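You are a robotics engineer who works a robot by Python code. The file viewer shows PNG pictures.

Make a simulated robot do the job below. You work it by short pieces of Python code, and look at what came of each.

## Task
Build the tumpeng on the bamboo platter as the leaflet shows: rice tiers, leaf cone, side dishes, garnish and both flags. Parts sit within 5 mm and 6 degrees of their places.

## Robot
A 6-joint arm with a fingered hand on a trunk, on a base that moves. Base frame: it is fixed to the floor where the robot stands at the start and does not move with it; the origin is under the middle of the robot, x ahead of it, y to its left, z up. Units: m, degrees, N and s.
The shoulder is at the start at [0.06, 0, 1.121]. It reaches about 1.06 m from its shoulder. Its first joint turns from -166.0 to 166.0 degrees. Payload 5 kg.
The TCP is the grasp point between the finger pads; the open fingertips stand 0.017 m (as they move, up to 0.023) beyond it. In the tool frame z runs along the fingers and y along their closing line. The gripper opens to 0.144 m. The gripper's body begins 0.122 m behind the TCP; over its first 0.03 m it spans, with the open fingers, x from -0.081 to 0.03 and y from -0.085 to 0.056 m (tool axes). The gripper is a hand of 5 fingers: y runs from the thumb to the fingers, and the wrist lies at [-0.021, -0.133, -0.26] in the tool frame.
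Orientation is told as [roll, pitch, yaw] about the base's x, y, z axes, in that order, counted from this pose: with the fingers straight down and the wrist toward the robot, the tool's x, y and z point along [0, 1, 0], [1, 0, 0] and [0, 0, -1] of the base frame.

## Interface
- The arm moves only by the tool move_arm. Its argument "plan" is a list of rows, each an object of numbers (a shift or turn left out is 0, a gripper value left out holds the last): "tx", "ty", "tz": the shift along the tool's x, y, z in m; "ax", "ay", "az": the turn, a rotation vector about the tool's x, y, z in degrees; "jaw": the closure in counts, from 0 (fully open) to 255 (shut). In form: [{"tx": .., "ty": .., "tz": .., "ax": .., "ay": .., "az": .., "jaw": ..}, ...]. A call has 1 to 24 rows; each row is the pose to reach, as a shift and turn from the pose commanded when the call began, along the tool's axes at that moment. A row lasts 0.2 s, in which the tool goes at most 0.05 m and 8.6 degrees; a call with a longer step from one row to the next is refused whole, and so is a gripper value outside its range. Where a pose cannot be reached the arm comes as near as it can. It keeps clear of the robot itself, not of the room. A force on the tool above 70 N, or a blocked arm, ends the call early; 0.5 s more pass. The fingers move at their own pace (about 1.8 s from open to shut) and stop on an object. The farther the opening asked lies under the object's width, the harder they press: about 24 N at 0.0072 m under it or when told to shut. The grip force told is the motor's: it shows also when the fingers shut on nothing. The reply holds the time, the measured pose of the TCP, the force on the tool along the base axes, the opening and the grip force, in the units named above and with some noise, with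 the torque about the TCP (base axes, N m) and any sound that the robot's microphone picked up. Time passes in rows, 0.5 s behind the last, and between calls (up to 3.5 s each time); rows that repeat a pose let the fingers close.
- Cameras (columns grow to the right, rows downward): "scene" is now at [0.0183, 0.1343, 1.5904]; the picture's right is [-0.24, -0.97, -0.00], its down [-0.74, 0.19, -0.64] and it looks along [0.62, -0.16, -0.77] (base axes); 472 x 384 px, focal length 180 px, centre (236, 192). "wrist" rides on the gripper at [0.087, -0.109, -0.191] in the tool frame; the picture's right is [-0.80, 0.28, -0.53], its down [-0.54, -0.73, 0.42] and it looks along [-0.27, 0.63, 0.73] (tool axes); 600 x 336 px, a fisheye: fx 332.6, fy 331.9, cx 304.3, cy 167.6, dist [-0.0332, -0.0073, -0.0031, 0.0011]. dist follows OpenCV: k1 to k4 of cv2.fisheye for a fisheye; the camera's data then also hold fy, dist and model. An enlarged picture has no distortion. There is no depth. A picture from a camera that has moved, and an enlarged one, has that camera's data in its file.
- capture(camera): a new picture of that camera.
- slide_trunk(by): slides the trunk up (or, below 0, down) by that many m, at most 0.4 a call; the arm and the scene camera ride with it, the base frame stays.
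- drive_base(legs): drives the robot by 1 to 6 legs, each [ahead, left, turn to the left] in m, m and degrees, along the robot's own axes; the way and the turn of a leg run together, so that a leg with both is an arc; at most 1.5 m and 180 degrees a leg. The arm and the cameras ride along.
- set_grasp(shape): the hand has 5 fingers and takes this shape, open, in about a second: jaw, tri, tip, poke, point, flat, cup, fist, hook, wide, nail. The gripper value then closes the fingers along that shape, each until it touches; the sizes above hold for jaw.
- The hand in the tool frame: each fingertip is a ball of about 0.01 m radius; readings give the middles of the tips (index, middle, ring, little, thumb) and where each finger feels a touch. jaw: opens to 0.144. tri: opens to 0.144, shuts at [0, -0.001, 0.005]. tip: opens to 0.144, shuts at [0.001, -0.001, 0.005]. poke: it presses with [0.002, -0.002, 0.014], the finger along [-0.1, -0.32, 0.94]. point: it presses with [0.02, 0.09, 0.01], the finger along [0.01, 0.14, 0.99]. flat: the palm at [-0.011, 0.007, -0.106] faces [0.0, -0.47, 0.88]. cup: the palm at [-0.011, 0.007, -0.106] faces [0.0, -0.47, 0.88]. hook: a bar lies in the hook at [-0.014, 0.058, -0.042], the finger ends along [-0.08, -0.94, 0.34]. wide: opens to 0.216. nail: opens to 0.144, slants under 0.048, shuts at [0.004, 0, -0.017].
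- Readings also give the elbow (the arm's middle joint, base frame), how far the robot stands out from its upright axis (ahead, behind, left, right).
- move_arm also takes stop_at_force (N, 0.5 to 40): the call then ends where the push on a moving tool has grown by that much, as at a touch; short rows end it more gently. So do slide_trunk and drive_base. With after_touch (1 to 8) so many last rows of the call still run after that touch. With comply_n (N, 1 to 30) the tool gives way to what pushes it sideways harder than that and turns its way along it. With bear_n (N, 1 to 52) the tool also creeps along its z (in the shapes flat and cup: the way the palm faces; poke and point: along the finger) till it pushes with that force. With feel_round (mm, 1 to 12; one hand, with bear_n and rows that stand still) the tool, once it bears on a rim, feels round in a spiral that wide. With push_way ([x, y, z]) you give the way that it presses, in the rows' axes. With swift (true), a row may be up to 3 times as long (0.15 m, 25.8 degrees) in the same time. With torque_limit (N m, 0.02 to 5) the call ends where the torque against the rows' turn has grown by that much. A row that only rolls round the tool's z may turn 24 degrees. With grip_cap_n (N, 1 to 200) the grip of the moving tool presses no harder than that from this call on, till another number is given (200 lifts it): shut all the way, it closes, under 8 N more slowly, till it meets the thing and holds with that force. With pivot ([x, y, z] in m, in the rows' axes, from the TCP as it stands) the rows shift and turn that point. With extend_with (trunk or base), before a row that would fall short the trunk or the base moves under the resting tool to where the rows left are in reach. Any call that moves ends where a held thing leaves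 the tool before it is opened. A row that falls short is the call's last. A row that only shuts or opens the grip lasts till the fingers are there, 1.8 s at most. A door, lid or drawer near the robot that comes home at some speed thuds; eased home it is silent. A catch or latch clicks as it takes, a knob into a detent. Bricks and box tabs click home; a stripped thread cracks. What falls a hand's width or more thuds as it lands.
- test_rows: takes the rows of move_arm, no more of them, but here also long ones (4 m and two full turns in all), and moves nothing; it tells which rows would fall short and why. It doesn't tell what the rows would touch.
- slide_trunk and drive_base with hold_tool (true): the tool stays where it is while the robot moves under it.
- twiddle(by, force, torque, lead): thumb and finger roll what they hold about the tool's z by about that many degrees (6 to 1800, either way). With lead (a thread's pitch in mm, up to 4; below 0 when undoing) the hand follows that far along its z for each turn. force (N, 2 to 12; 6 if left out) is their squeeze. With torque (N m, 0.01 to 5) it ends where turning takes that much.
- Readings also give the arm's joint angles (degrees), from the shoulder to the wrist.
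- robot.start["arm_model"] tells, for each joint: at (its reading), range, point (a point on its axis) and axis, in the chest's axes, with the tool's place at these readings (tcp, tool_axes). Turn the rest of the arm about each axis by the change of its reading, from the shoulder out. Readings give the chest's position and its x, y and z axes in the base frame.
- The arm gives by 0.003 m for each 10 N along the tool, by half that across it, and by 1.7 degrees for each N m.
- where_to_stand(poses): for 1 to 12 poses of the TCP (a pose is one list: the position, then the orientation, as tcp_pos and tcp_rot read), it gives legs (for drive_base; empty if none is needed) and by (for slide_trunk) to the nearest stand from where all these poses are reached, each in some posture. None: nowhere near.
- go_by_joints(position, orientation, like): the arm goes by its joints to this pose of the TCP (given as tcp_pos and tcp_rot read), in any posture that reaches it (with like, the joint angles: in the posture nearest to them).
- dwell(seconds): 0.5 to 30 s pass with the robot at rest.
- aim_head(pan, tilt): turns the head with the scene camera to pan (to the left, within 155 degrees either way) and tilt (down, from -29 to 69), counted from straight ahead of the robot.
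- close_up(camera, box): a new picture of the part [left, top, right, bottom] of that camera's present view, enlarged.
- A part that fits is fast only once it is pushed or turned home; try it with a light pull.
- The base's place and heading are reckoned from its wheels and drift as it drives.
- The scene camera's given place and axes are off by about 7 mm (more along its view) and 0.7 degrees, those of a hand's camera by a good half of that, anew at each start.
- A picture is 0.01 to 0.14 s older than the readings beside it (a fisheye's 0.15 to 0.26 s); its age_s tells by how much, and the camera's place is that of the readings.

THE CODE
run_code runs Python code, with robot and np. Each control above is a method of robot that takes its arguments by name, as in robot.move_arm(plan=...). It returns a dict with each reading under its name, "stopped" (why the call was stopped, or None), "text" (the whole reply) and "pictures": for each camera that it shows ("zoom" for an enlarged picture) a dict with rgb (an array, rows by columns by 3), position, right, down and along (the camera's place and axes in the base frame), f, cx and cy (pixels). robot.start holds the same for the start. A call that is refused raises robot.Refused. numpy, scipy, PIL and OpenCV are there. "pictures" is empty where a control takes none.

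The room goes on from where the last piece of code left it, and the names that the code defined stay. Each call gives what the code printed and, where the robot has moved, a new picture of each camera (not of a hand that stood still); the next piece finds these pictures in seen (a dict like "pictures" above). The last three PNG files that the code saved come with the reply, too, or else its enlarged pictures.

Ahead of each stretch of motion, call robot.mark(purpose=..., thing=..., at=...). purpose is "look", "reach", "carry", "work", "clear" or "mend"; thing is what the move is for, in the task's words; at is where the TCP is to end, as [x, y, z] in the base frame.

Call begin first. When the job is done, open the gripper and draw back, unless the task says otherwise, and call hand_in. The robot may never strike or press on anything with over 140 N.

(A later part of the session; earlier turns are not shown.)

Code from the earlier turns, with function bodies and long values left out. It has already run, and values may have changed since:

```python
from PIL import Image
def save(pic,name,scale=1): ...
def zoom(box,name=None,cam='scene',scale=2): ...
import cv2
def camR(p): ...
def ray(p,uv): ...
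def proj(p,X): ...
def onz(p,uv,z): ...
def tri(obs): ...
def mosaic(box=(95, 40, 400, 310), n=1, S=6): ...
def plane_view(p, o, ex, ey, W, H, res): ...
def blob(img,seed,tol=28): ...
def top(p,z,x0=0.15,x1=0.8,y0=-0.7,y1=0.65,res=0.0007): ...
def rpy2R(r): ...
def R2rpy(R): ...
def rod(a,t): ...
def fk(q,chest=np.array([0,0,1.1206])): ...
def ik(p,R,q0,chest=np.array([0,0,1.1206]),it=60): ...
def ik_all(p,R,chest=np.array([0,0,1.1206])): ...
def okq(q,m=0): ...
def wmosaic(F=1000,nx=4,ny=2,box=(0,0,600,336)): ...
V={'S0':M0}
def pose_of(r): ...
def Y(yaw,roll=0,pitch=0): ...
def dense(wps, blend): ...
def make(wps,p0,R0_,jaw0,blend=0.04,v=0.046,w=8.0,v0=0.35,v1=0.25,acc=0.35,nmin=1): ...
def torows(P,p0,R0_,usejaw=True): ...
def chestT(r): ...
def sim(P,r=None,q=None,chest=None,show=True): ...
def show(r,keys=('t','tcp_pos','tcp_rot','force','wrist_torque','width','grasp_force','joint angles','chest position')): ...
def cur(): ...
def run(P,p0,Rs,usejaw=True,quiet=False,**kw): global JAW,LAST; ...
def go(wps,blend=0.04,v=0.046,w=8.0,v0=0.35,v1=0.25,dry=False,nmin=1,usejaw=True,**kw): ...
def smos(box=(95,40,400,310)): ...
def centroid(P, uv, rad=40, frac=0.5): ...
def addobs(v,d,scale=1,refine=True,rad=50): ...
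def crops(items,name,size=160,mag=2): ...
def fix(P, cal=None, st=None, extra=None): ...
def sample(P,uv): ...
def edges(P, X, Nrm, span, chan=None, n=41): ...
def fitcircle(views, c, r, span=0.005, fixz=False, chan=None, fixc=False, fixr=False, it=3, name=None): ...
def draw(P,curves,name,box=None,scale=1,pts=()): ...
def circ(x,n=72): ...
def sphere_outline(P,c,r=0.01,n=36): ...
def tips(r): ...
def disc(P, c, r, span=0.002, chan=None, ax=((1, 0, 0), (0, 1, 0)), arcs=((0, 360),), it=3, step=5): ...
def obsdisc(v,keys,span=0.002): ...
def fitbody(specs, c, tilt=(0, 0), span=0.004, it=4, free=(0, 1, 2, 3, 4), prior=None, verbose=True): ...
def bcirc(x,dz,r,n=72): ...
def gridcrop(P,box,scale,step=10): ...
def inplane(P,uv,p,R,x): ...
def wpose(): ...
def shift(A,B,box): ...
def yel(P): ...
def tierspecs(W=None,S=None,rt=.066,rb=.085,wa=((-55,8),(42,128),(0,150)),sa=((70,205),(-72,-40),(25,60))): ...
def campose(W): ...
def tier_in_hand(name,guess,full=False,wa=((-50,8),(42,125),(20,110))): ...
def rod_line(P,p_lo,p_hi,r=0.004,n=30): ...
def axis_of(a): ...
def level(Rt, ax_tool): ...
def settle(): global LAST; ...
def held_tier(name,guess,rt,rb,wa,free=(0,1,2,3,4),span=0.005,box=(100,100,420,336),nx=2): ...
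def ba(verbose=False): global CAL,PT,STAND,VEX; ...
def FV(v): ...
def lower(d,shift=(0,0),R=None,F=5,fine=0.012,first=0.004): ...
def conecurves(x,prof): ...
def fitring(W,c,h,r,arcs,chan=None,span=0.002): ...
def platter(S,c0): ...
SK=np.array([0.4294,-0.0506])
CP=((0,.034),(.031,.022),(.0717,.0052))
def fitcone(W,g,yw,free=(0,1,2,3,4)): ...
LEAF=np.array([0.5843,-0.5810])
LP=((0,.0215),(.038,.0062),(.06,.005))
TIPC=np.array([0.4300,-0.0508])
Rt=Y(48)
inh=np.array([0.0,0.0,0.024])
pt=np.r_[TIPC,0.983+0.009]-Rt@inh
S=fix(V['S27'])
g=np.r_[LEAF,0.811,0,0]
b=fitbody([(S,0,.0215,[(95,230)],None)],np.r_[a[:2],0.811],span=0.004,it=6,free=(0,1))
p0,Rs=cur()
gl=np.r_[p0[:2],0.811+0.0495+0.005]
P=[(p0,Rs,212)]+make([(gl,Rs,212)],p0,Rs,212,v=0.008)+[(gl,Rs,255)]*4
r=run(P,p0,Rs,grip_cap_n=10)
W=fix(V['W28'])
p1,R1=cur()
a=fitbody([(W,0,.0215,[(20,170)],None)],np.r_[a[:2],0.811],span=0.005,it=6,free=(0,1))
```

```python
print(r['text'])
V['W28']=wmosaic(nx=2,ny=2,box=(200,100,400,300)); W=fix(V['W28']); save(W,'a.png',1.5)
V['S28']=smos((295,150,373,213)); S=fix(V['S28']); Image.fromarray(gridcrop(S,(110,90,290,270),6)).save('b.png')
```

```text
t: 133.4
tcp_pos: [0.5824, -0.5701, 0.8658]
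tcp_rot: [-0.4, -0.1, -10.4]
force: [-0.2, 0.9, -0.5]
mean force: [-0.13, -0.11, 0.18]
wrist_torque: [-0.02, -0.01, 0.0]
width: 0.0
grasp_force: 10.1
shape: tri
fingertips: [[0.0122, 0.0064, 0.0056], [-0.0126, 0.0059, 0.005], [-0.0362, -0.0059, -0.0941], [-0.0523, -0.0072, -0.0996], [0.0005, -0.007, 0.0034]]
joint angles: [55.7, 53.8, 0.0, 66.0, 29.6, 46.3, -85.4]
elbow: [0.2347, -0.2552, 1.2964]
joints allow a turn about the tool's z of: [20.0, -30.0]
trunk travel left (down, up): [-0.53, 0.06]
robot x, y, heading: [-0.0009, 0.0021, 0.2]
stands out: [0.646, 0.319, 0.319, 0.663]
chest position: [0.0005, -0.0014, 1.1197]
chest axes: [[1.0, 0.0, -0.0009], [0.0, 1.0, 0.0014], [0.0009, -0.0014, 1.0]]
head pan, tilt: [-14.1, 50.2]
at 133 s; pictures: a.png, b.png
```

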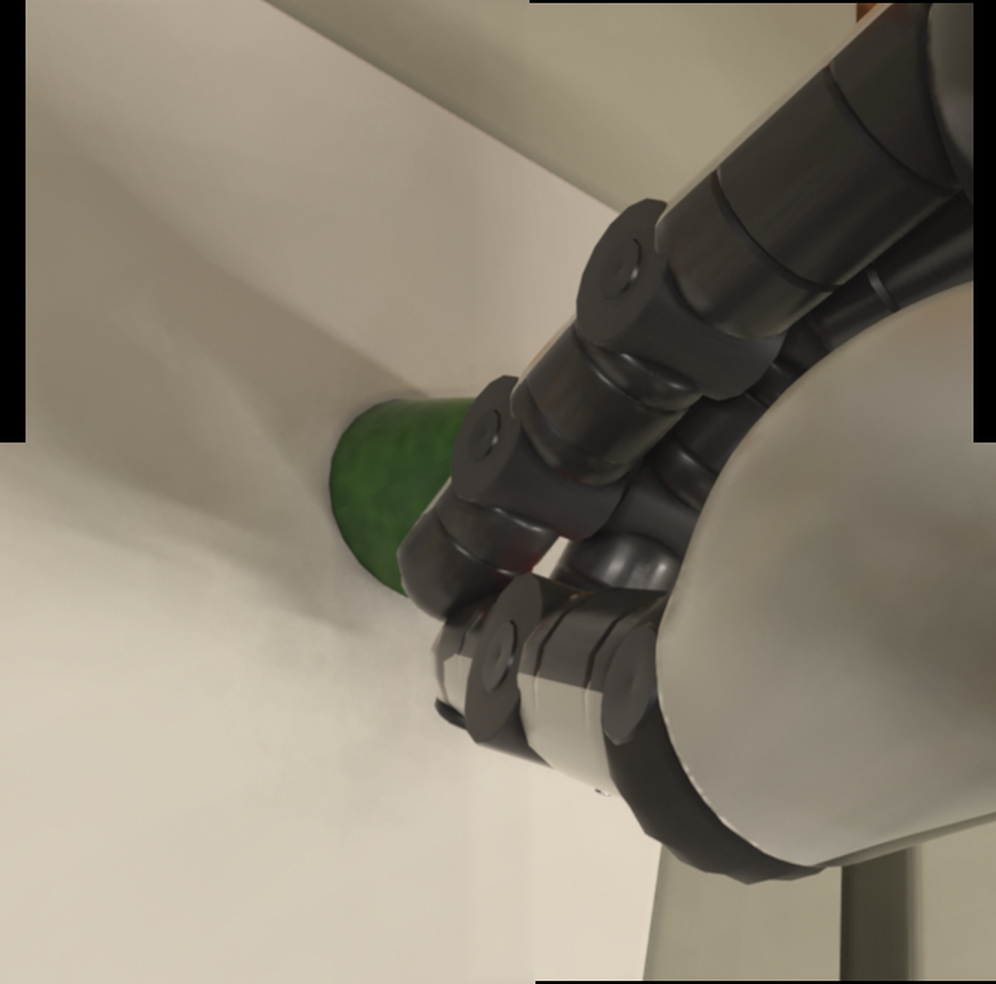

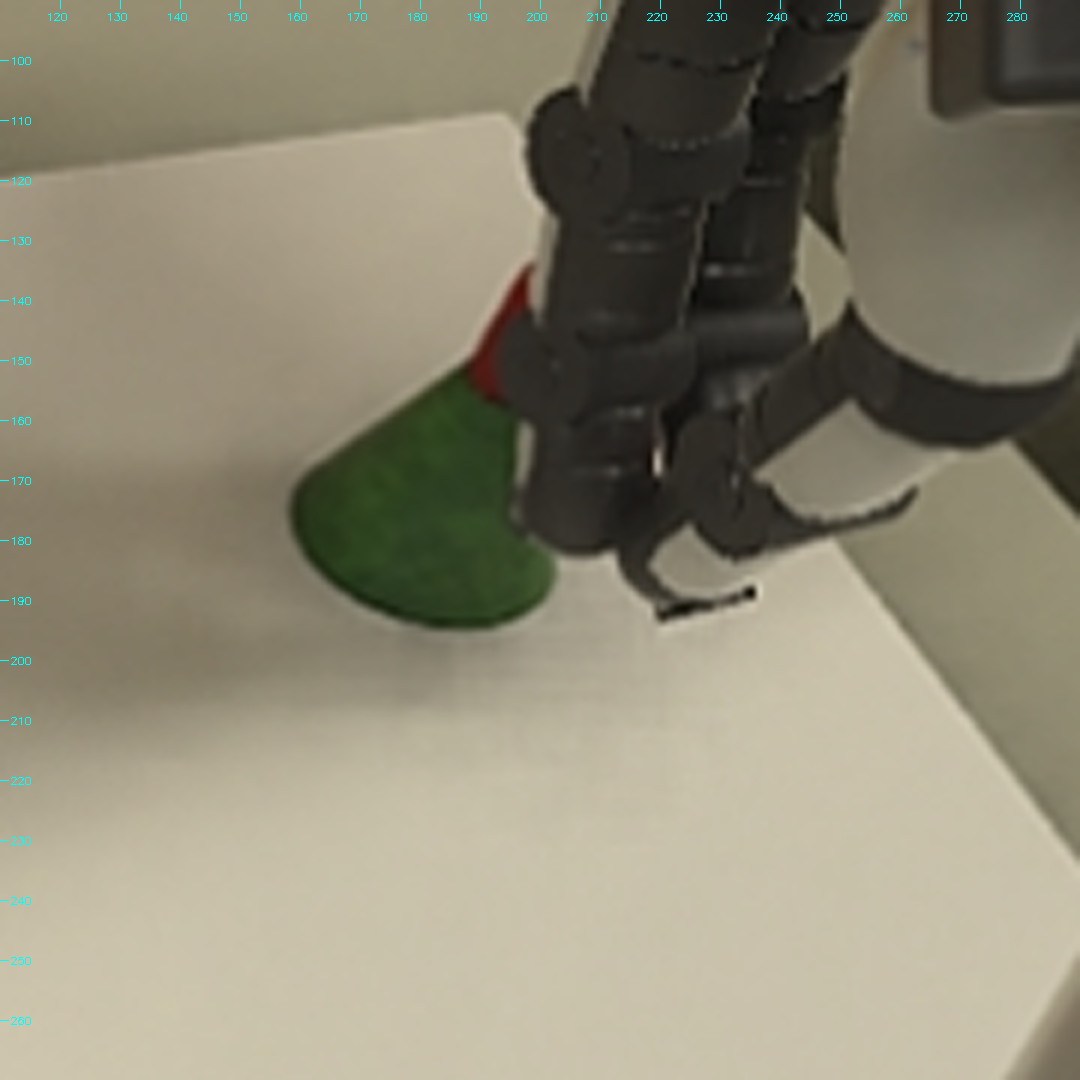

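```python
c0=onz(S,(180.5,179),0.811)[0]
b=fitbody([(S,0,.0215,[(95,230)],None)],c0,span=0.004,it=6,free=(0,1)); LEAF=b[:2]
p0,Rs=cur(); Rg=Y(-10); up=np.r_[LEAF,0.925]
robot.mark(purpose='mend',thing='leaf cone',at=[*LEAF,0.865])
P=make([(p0+[-0.002,0,0.05],Rg,255),(up,Rg,255)],p0,Rs,255,blend=0.012,v=0.025); r=run(P,p0,Rs,usejaw=False)
LAST=robot.set_grasp(shape='tip'); JAW=0; print(LAST['text'])
V['W29']=wmosaic(nx=2,ny=2,box=(170,130,400,336)); W=fix(V['W29']); p1,R1=cur()
a=fitbody([(W,0,.0215,[(50,240)],None)],np.r_[LEAF,0.811],span=0.005,it=6,free=(0,1)); print('in hand',R1.T@(a[:3]-p1))
draw(W,conecurves(a,LP+((.031,.0092),)),'a.png',scale=4,pts=[a[:3]+[0,0,0.0724]])
V['S29']=smos((295,150,373,213)); S=fix(V['S29'])
b=fitbody([(S,0,.0215,[(95,230)],None)],np.r_[LEAF,0.811],span=0.004,it=6,free=(0,1)); print('in hand',R1.T@(b[:3]-p1))
```

```text
body [ 0.6277 -0.5734  0.811 ] tilt [0. 0.] mad 0.27
stopped: None | t=135.3 tcp_pos=[0.6291, -0.5732, 0.926] tcp_rot=[0.2, 0.0, -10.4] force=[-0.4, 0.3, 0.8] wrist_torque=[0.03, -0.01, 0.0] width=0.0 grasp_force=9.7 joint angles=[52.8, 56.0, 0.0, 53.3, 19.4, 54.9, -75.2] chest position=[0.0007, -0.0015, 1.1197]
t: 136.2
tcp_pos: [0.6295, -0.573, 0.9256]
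tcp_rot: [0.1, -0.1, -10.4]
force: [0.2, -0.2, 0.1]
wrist_torque: [0.0, 0.06, 0.02]
width: 0.1356
grasp_force: 0.0
shape: tip
fingertips: [[0.001, 0.0727, 0.006], [-0.0129, -0.0073, -0.063], [-0.0367, -0.0103, -0.0833], [-0.0524, -0.012, -0.091], [0.0001, -0.0781, 0.0036]]
joint angles: [52.8, 55.9, 0.0, 53.5, 19.6, 54.6, -75.3]
elbow: [0.2496, -0.2533, 1.2846]
trunk travel left (down, up): [-0.53, 0.06]
robot x, y, heading: [-0.0009, 0.0021, 0.2]
stands out: [0.716, 0.319, 0.319, 0.666]
chest position: [0.0007, -0.0015, 1.1197]
chest axes: [[1.0, 0.0, -0.0011], [0.0, 1.0, 0.0014], [0.0011, -0.0014, 1.0]]
head pan, tilt: [-14.1, 50.2]
body [ 0.6281 -0.5747  0.811 ] tilt [0. 0.] mad 0.05
in hand [-0.0021 -0.0013  0.1146]
body [ 0.6275 -0.5736  0.811 ] tilt [0. 0.] mad 0.27
in hand [-0.0011 -0.002   0.1146]
at 136 s; pictures: scene, wrist, a.png
```

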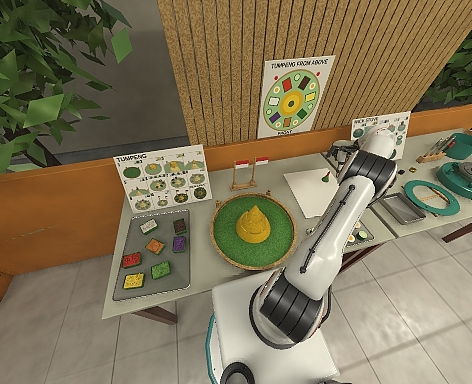

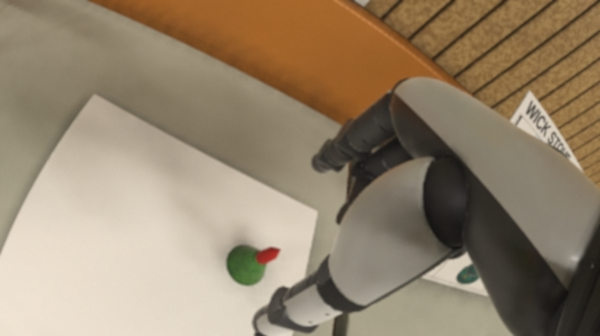

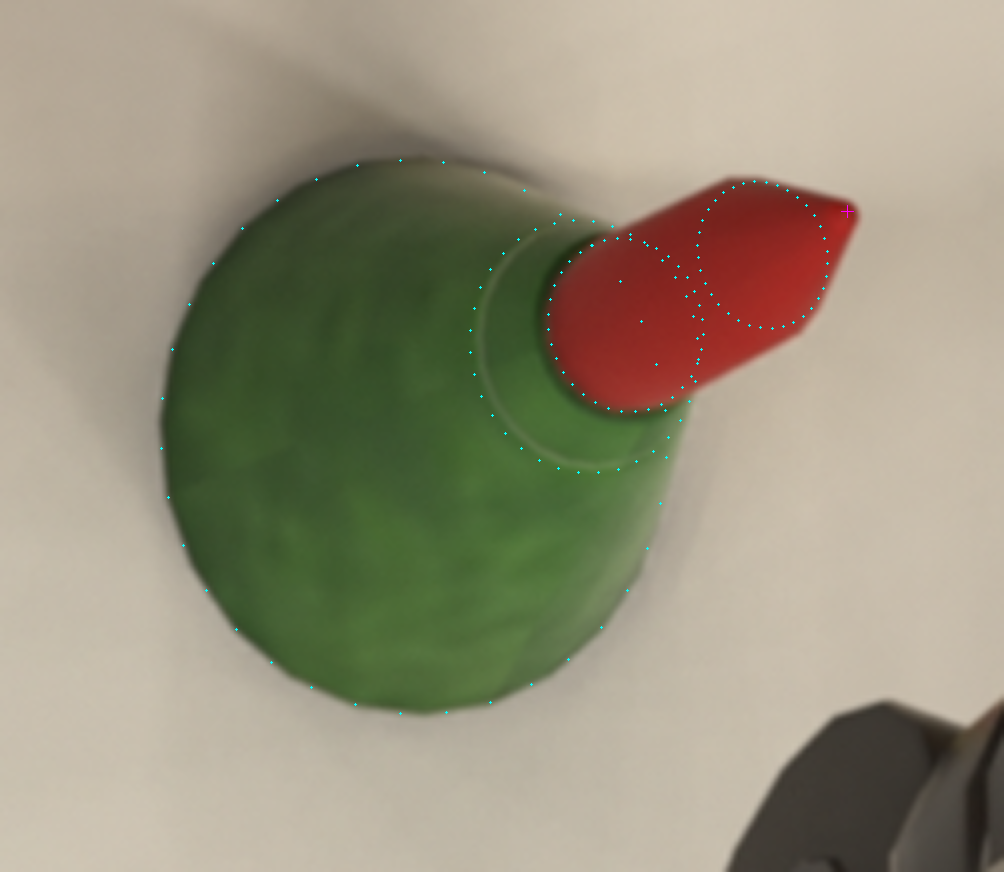

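```python
LEAF=(a[:2]+b[:2])/2; p0,Rs=cur(); Rg=Y(-10); gl=np.r_[LEAF,0.866]-0.0005*Rg[:,0]
P=make([(gl+[0,0,0.03],Rg,170),(gl,Rg,195)],p0,Rs,0,blend=0.01,v=0.015,v1=0.15); P+=[P[-1]]*3; r=run(P,p0,Rs); print(r['fingertips'])
V['W30']=wmosaic(nx=2,ny=2,box=(200,130,400,336)); W=fix(V['W30']); p1,R1=cur()
a=fitbody([(W,0,.0215,[(50,170)],None)],np.r_[LEAF,0.811],span=0.004,it=6,free=(0,1)); print('in hand',R1.T@(a[:3]-p1))
draw(W,conecurves(a,LP+((.031,.0092),))+[sphere_outline(W,c,0.009) for c in tips(LAST)[[0,4]]],'a.png',scale=3,pts=[a[:3]+[0,0,0.0724]])
```

```text
stopped: None | t=138.8 tcp_pos=[0.626, -0.5755, 0.8657] tcp_rot=[0.3, 0.1, -9.9] force=[-0.1, 0.4, -0.2] wrist_torque=[0.0, 0.01, 0.0] width=0.0354 grasp_force=0.1 joint angles=[53.1, 60.4, 0.0, 54.0, 24.0, 50.5, -79.1] chest position=[0.0007, -0.0015, 1.1197]
[[-0.0006, 0.0251, 0.0049], [-0.0118, -0.0059, -0.0674], [-0.035, -0.0096, -0.079], [-0.0521, -0.0117, -0.0877], [0.0001, -0.0297, 0.0035]]
body [ 0.6284 -0.576   0.811 ] tilt [0. 0.] mad 0.04
in hand [-0.0004  0.0025  0.0547]
at 139 s; pictures: scene, wrist, a.png
```

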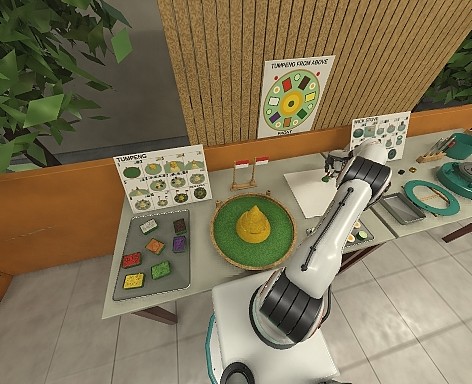

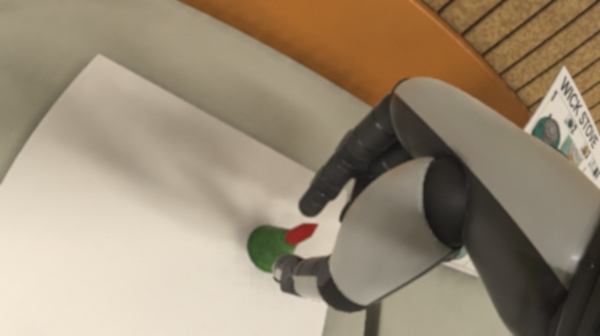

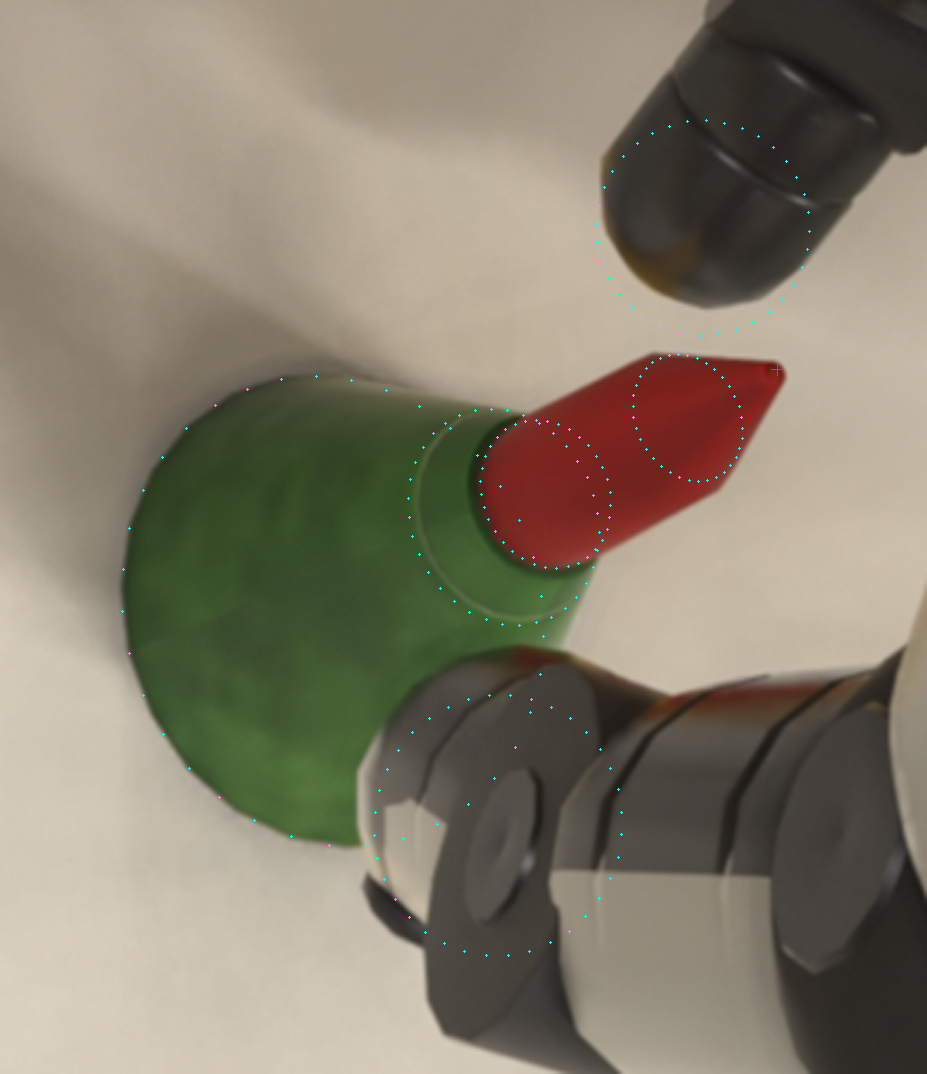

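```python
rows=[dict(ty=0.002,jaw=215)]+[dict(ty=0.002,jaw=255)]*4
r=robot.move_arm(plan=rows,grip_cap_n=8); LAST=r; JAW=255; show(r); print(r['fingertips'])
robot.mark(purpose='carry',thing='leaf cone',at=[*TIPC,1.0])
if 'touch' in r['text']:
    r=robot.move_arm(plan=[dict(tz=-z) for z in (0.002,0.006,0.011,0.014,0.015,0.015,0.015,0.015)]); LAST=r; show(r); print(r['fingertips'])
V['W31']=wmosaic(nx=2,ny=2,box=(200,130,400,336)); W=fix(V['W31']); p1,R1=cur()
g=p1+R1@[0,0.001,0.0547]
def fitleaf(W,g,yaw,free=(0,1,2,3,4),S=None):
    sp=[(W,0,.0215,[(60+yaw,175+yaw)],None),(W,.038,.0064,[(60+yaw,150+yaw)],(-1,1,0))]
    return fitbody(sp,g,span=0.003,it=6,free=free,prior=[0.003,0.003,0.002,0.1,0.1])
a=fitleaf(W,g,-10); print('in hand',R1.T@(a[:3]-p1))
draw(W,conecurves(a,LP+((.031,.0092),)),'a.png',scale=3,pts=[a[:3]+0.0724*axis_of(a)])
```

```text
stopped: None | t=141.2 tcp_pos=[0.6289, -0.5765, 0.8658] tcp_rot=[0.3, 0.1, -9.9] force=[-0.2, 0.7, 1.2] wrist_torque=[-0.02, -0.02, 0.0] width=0.0062 grasp_force=7.7 joint angles=[53.0, 60.7, 0.0, 53.4, 23.8, 50.6, -78.8] chest position=[0.0007, -0.0015, 1.1197]
  > touch: [[0.0019, 0.0029, 0.0058], -, -, -, [0.0016, -0.0092, 0.0032]]
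[[0.002, 0.0094, 0.0063], [-0.0119, -0.0043, -0.0826], [-0.0361, -0.009, -0.0928], [-0.0521, -0.0071, -0.1001], [0.0007, -0.0178, 0.0045]]
stopped: None | t=142.9 tcp_pos=[0.6284, -0.5753, 0.8801] tcp_rot=[0.3, 0.1, -9.9] force=[0.4, 0.0, -0.2] wrist_torque=[0.0, -0.02, -0.01] width=0.0062 grasp_force=7.8 joint angles=[53.0, 59.4, 0.0, 53.6, 22.8, 51.6, -78.1] chest position=[0.0008, -0.0015, 1.1197]
  > touch: [[0.0022, 0.0037, 0.0051], -, -, -, [0.0014, -0.009, 0.0047]]
[[0.002, 0.0094, 0.0063], [-0.0125, -0.0032, -0.0829], [-0.0363, -0.0062, -0.0934], [-0.0521, -0.0071, -0.1001], [0.0007, -0.0178, 0.0045]]
body [ 0.6262 -0.5736  0.8257] tilt [0.34 1.06] mad 0.06
in hand [ 0.001  -0.0023  0.0544]
at 143 s; pictures: scene, wrist, a.png
```

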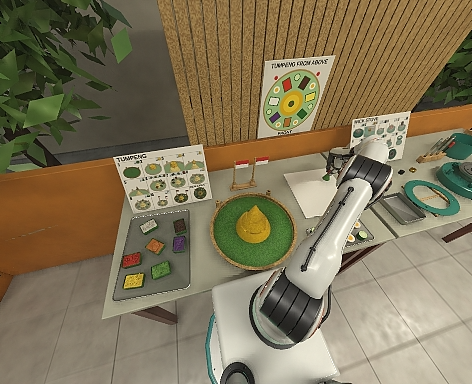

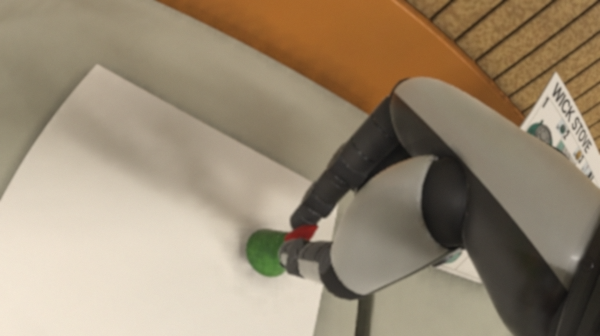

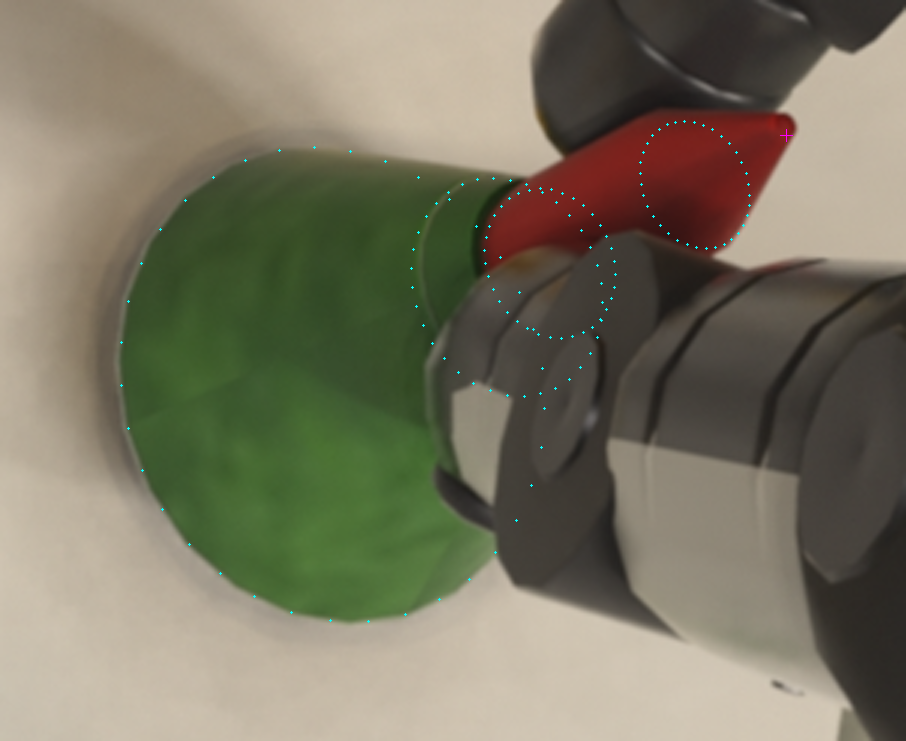

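```python
import inspect
print(cur(), JAW)
```

```text
(array([ 0.6284, -0.5753,  0.8801]), array([[ 0.1719,  0.9851, -0.0008],
       [ 0.9851, -0.1719,  0.0055],
       [ 0.0052, -0.0017, -1.    ]])) 255
at 143 s; pictures: none, as the robot has not moved
```

```python
s=robot.capture(camera='scene')['pictures']['scene']; w=robot.capture(camera='wrist')['pictures']['wrist']
Image.fromarray(V['S0']['rgb']).resize((1400,int(1400*V['S0']['rgb'].shape[0]/V['S0']['rgb'].shape[1]))).save('s0.png')
Image.fromarray(cv2.resize(s['rgb'],None,fx=2.5,fy=2.5,interpolation=cv2.INTER_CUBIC)).save('s.png')
Image.fromarray(cv2.resize(w['rgb'],None,fx=2,fy=2,interpolation=cv2.INTER_CUBIC)).save('w.png')
print({k:v for k,v in LAST.items() if k not in('pictures','text')})
```

```text
{'stopped': None, 't': 142.9, 'tcp_pos': [0.6284, -0.5753, 0.8801], 'tcp_rot': [0.3, 0.1, -9.9], 'force': [0.4, 0.0, -0.2], 'mean force': [0.42, 0.08, -0.5], 'wrist_torque': [0.0, -0.02, -0.01], 'width': 0.0062, 'grasp_force': 7.8, 'shape': 'tip', 'fingertips': [[0.002, 0.0094, 0.0063], [-0.0125, -0.0032, -0.0829], [-0.0363, -0.0062, -0.0934], [-0.0521, -0.0071, -0.1001], [0.0007, -0.0178, 0.0045]], 'touch': [[0.0022, 0.0037, 0.0051], None, None, None, [0.0014, -0.009, 0.0047]], 'joint angles': [53.0, 59.4, 0.0, 53.6, 22.8, 51.6, -78.1], 'elbow': [0.255, -0.2596, 1.2678], "joints allow a turn about the tool's z of": [30.0, -20.0], 'trunk travel left (down, up)': [-0.53, 0.06], 'robot x, y, heading': [-0.0009, 0.0021, 0.2], 'stands out': [0.688, 0.319, 0.319, 0.669], 'chest position': [0.0008, -0.0015, 1.1197], 'chest axes': [[1.0, 0.0, -0.0011], [0.0, 1.0, 0.0014], [0.0011, -0.0014, 1.0]], 'head pan, tilt': [-14.1, 50.2]}
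at 143 s; pictures: s0.png, s.png, w.png
```

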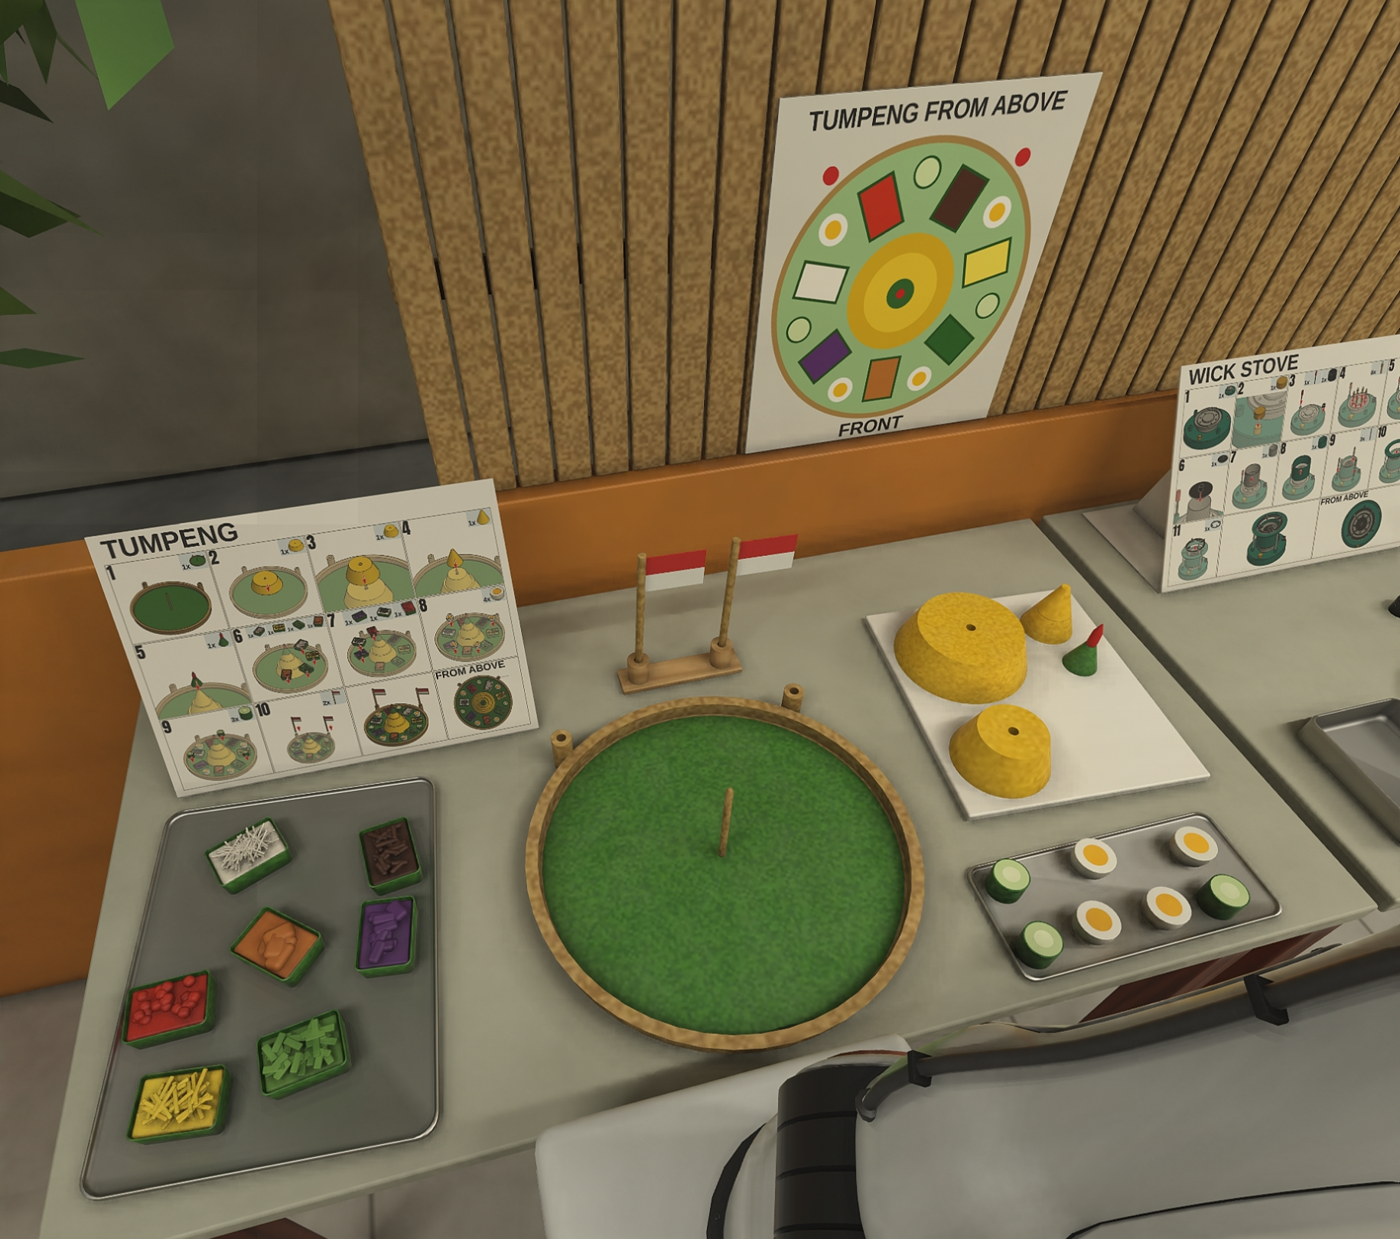

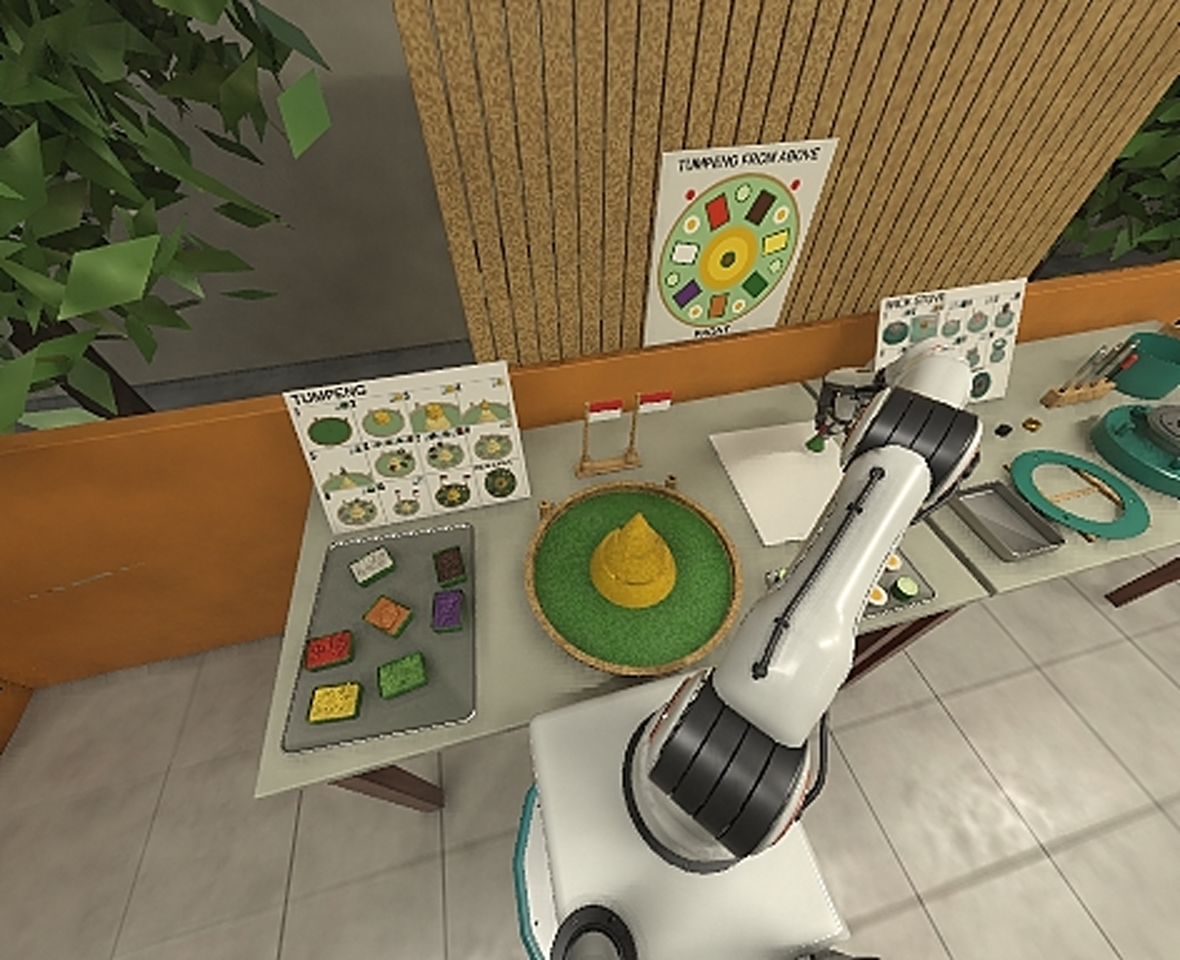

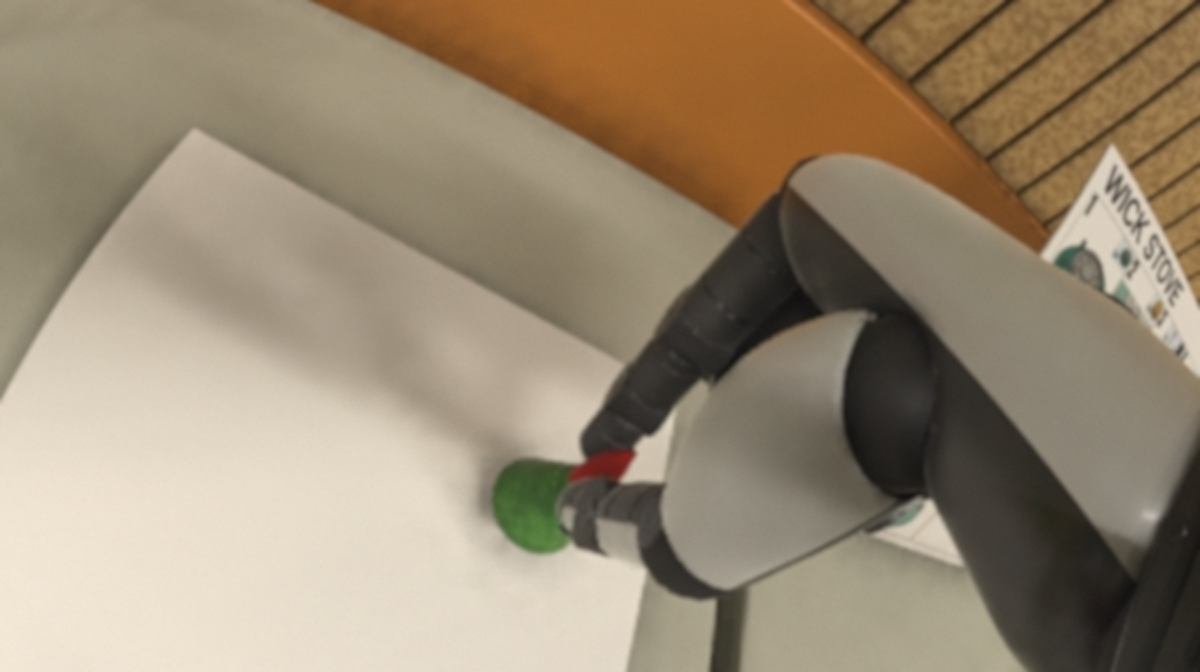

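```python
LT=np.array([0.001,-0.003,0.0544])
Rp=Y(48); tgt=np.r_[TIPC[:2],0.993]-Rp@LT; print(tgt)
p0,Rs=cur()
P=make([((0.622,-0.565,0.97),Y(-6)),((0.51,-0.31,1.075),Y(22)),(tgt+[0,0,0.022],Rp),(tgt,Rp)],p0,Rs,JAW,blend=0.06,v=0.044)
P=P+[P[-1]]*max(0,min(3,24-len(P))); Q=sim(P); print(len(P)); print(np.array([p for p,_,_ in P]).round(3))
```

```text
[ 0.4328 -0.0492  1.0474]
rows 21 min [  29.  -13.    0.   53.   19.   52. -118.] max [ 53.  59.   0. 132.  24.  73. -78.] step [3. 7. 0. 8. 2. 3. 5.] end [  29.  -13.    0.  132.   24.   70. -118.] OK
21
[[ 0.627 -0.574  0.895]
 [ 0.625 -0.569  0.925]
 [ 0.617 -0.553  0.962]
 [ 0.603 -0.521  0.988]
 [ 0.586 -0.484  1.003]
 [ 0.57  -0.447  1.019]
 [ 0.554 -0.41   1.034]
 [ 0.538 -0.373  1.049]
 [ 0.522 -0.335  1.063]
 [ 0.507 -0.295  1.071]
 [ 0.493 -0.254  1.074]
 [ 0.481 -0.213  1.073]
 [ 0.469 -0.171  1.072]
 [ 0.457 -0.13   1.071]
 [ 0.446 -0.094  1.07 ]
 [ 0.438 -0.068  1.066]
 [ 0.434 -0.052  1.057]
 [ 0.433 -0.049  1.047]
 [ 0.433 -0.049  1.047]
 [ 0.433 -0.049  1.047]
 [ 0.433 -0.049  1.047]]
at 143 s; pictures: none, as the robot has not moved
```

```python
robot.mark(purpose='carry',thing='leaf cone',at=[float(tgt[0]),float(tgt[1]),1.003])
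r=run(P,p0,Rs,usejaw=False)
V['W32']=wmosaic(nx=3,ny=2,box=(150,130,450,336)); V['S32']=smos((200,140,310,275))
p,R=cur(); g=np.r_[p+R@LT]
W=FV('W32'); S=FV('S32')
xl=fitleaf(W,g,48); print('in tool',R.T@(xl[:3]-p))
draw(W,[bcirc(xl,0,.0215),bcirc(xl,.038,.0064)],'a.png',box=(0,0,2000,2000),pts=[np.r_[TIPC[:2],0.983]])
draw(S,[bcirc(xl,0,.0215)],'b.png',box=(0,0,2000,2000),scale=1.5,pts=[np.r_[TIPC[:2],0.983]])
```

```text
stopped: None | t=147.9 tcp_pos=[0.4304, -0.0494, 1.0451] tcp_rot=[0.0, 0.2, 48.2] force=[0.4, -0.4, 0.1] wrist_torque=[-0.01, 0.04, -0.02] width=0.0066 grasp_force=7.9 joint angles=[28.7, -12.4, 0.0, 131.9, 23.6, 69.5, -118.3] chest position=[0.0014, -0.0001, 1.1206]
  > touch: [[0.002, 0.0024, 0.0059], -, -, -, [0.0005, -0.0086, 0.0053]]
body [ 0.4275 -0.053   0.991 ] tilt [-2.07  2.53] mad 0.06
in tool [-0.0002 -0.0044  0.0541]
at 148 s; pictures: scene, wrist, a.png, b.png
```

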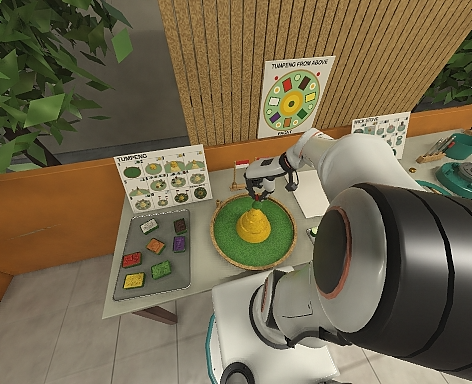

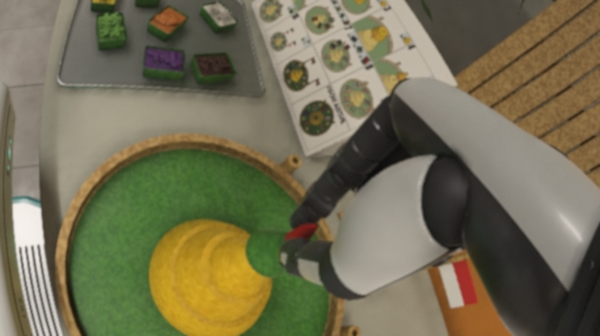

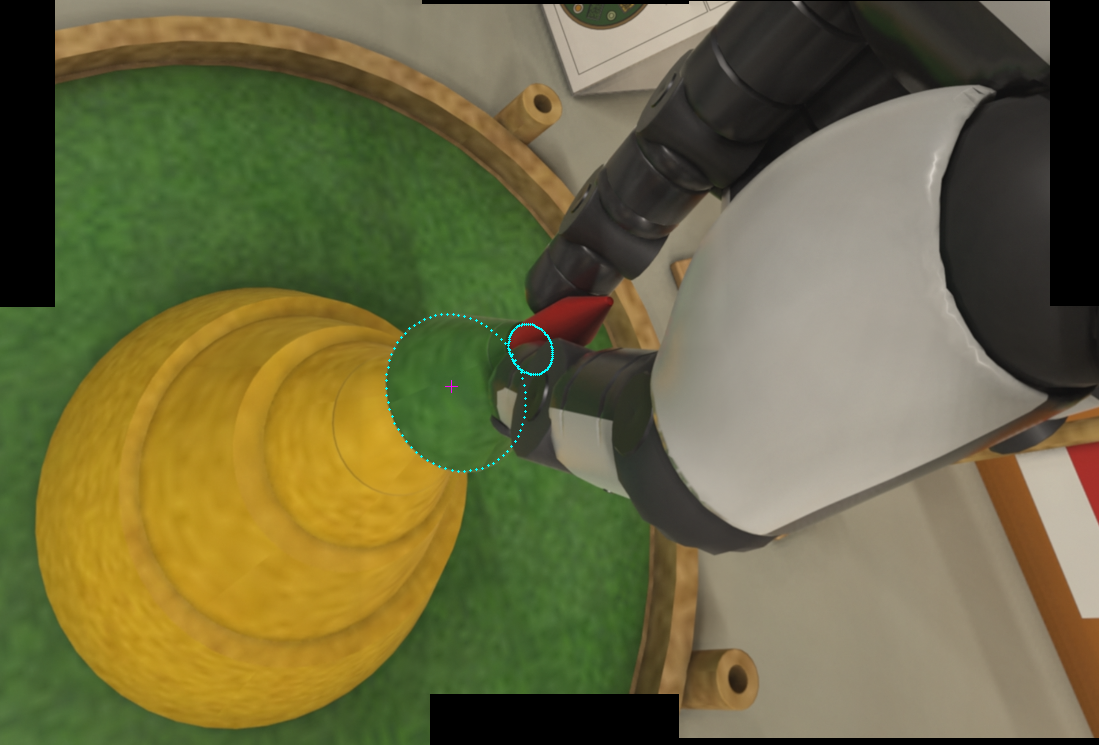

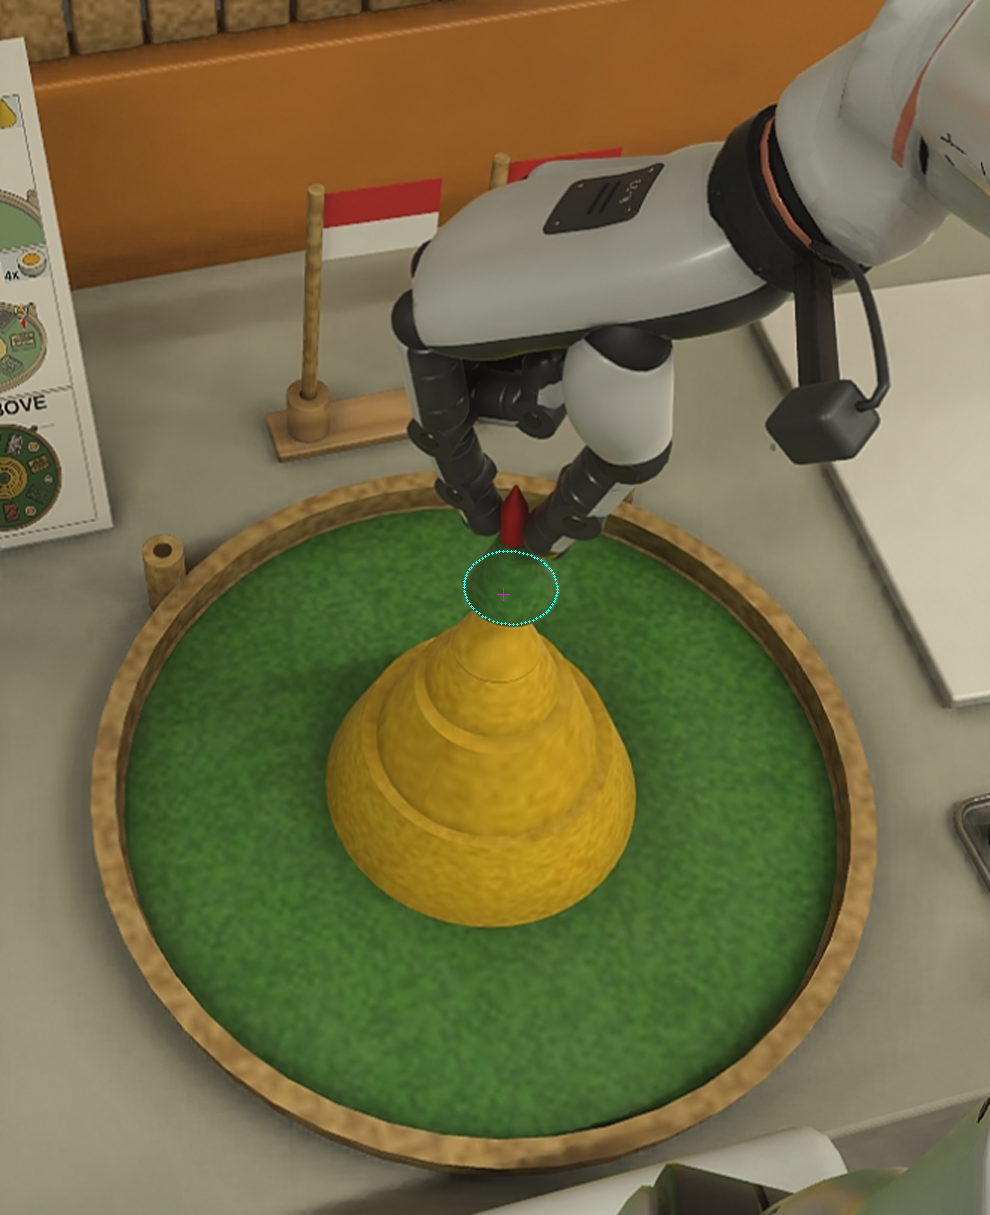

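```python
print(CP,LP)
Image.fromarray(np.hstack([draw(S,[],None,box=(270,290,420,470),scale=5),draw(S,[bcirc(xl,0,.0215),bcirc(xl,.038,.0064)],None,box=(270,290,420,470),scale=5)])).save('a.png')
print(platter(S,SK))
print(fitbody([(W,0,0.2089,[(60,170)],None)],[*SK,0.8276],free=(0,1),span=0.004,it=5))
```

```text
((0, 0.034), (0.031, 0.022), (0.0717, 0.0052)) ((0, 0.0215), (0.038, 0.0062), (0.06, 0.005))
body [ 0.4297 -0.05    0.8276] tilt [0. 0.] mad 0.57
sockets [array([0.5992, 0.0905, 0.8494]), array([ 0.5991, -0.1929,  0.8494])] yaw -0.01 centre [ 0.4302 -0.0512]
(array([ 0.4297, -0.05  ]), array([ 0.4302, -0.0512]), np.float64(-0.005101350793728292), [array([0.5992, 0.0905, 0.8494]), array([ 0.5991, -0.1929,  0.8494])])
body [ 0.4303 -0.0514  0.8276] tilt [0. 0.] mad 0.17
[ 0.4303 -0.0514  0.8276  0.      0.    ]
at 148 s; pictures: a.png
```

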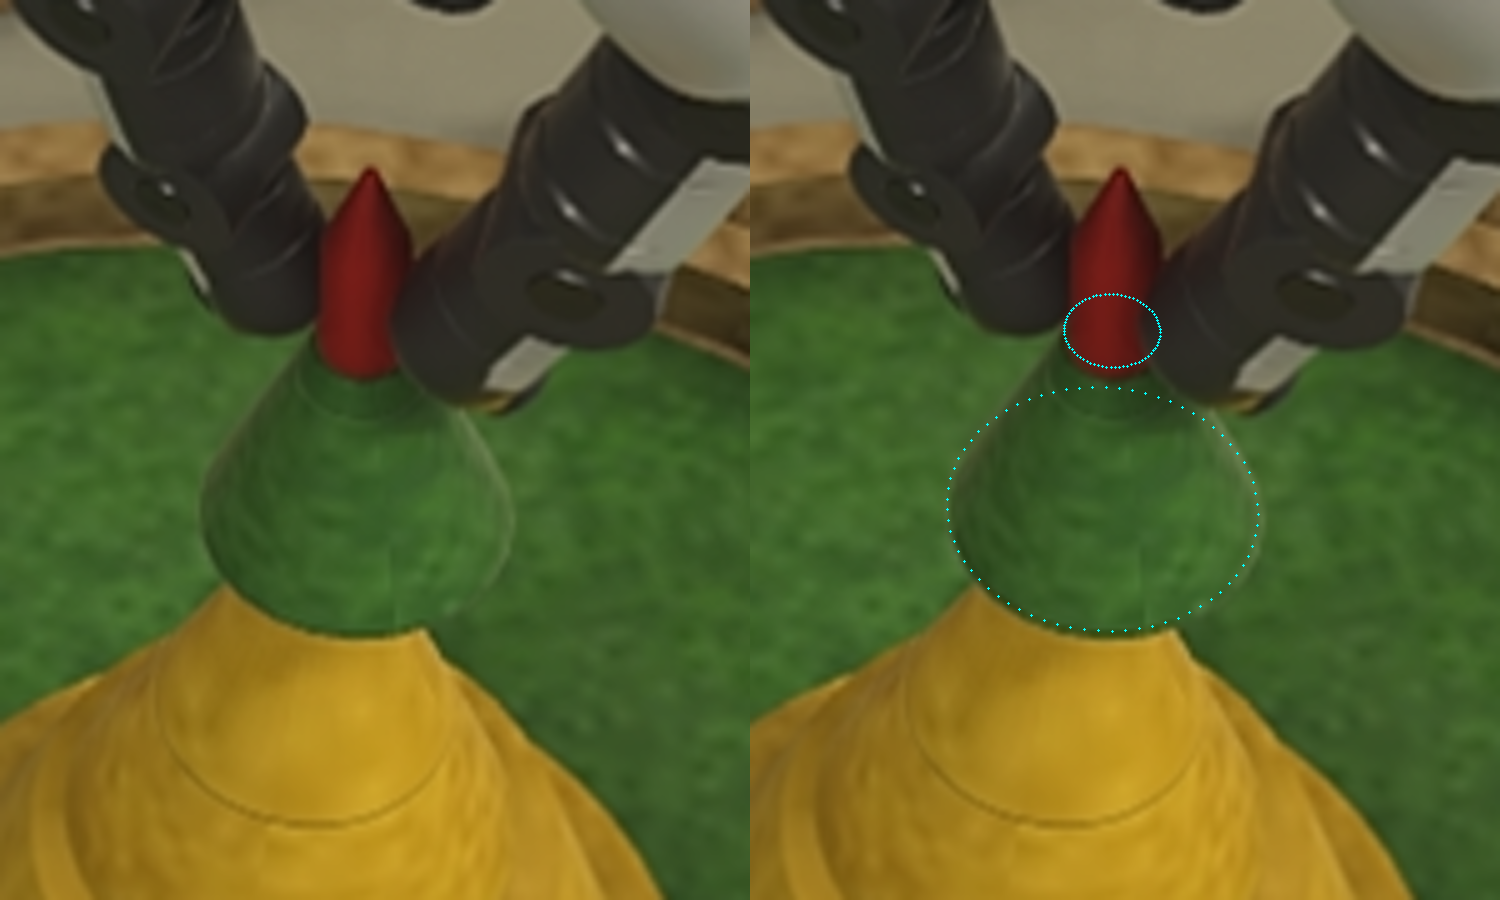

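```python
xl2=fitbody([(W,0,.0215,[(108,223)],None),(S,0,.0215,[(110,270)],None)],xl[:3],span=0.003,it=6,free=(0,1,2))
xl3=fitbody([(W,0,.0215,[(108,223)],None),(S,0,.0215,[(110,270)],None)],xl[:3],span=0.003,it=6,prior=[0.003,0.003,0.003,0.1,0.1])
xc=fitbody([(W,0,.022,[(90,200)],(1,1,0)),(S,0,.022,[(110,220)],(1,1,0))],[*TIPC[:2],0.9423],span=0.003,it=6,free=(0,1,2))
print(np.degrees(xl3[3:]))
a=draw(S,[bcirc(xl2,0,.0215),bcirc(xc,0,.022)],None,box=(270,290,420,470),scale=5)
b=draw(W,[bcirc(xl2,0,.0215),bcirc(xc,0,.022)],None,box=(310,260,630,560),scale=3)
Image.fromarray(np.hstack([a,b])).save('a.png')
```

```text
body [ 0.429  -0.0527  0.9882] tilt [0. 0.] mad 0.29
body [ 0.4286 -0.053   0.9908] tilt [-5.33 -5.94] mad 0.18
body [ 0.4278 -0.05    0.9436] tilt [0. 0.] mad 0.19
[-5.3313 -5.9362]
at 148 s; pictures: a.png
```

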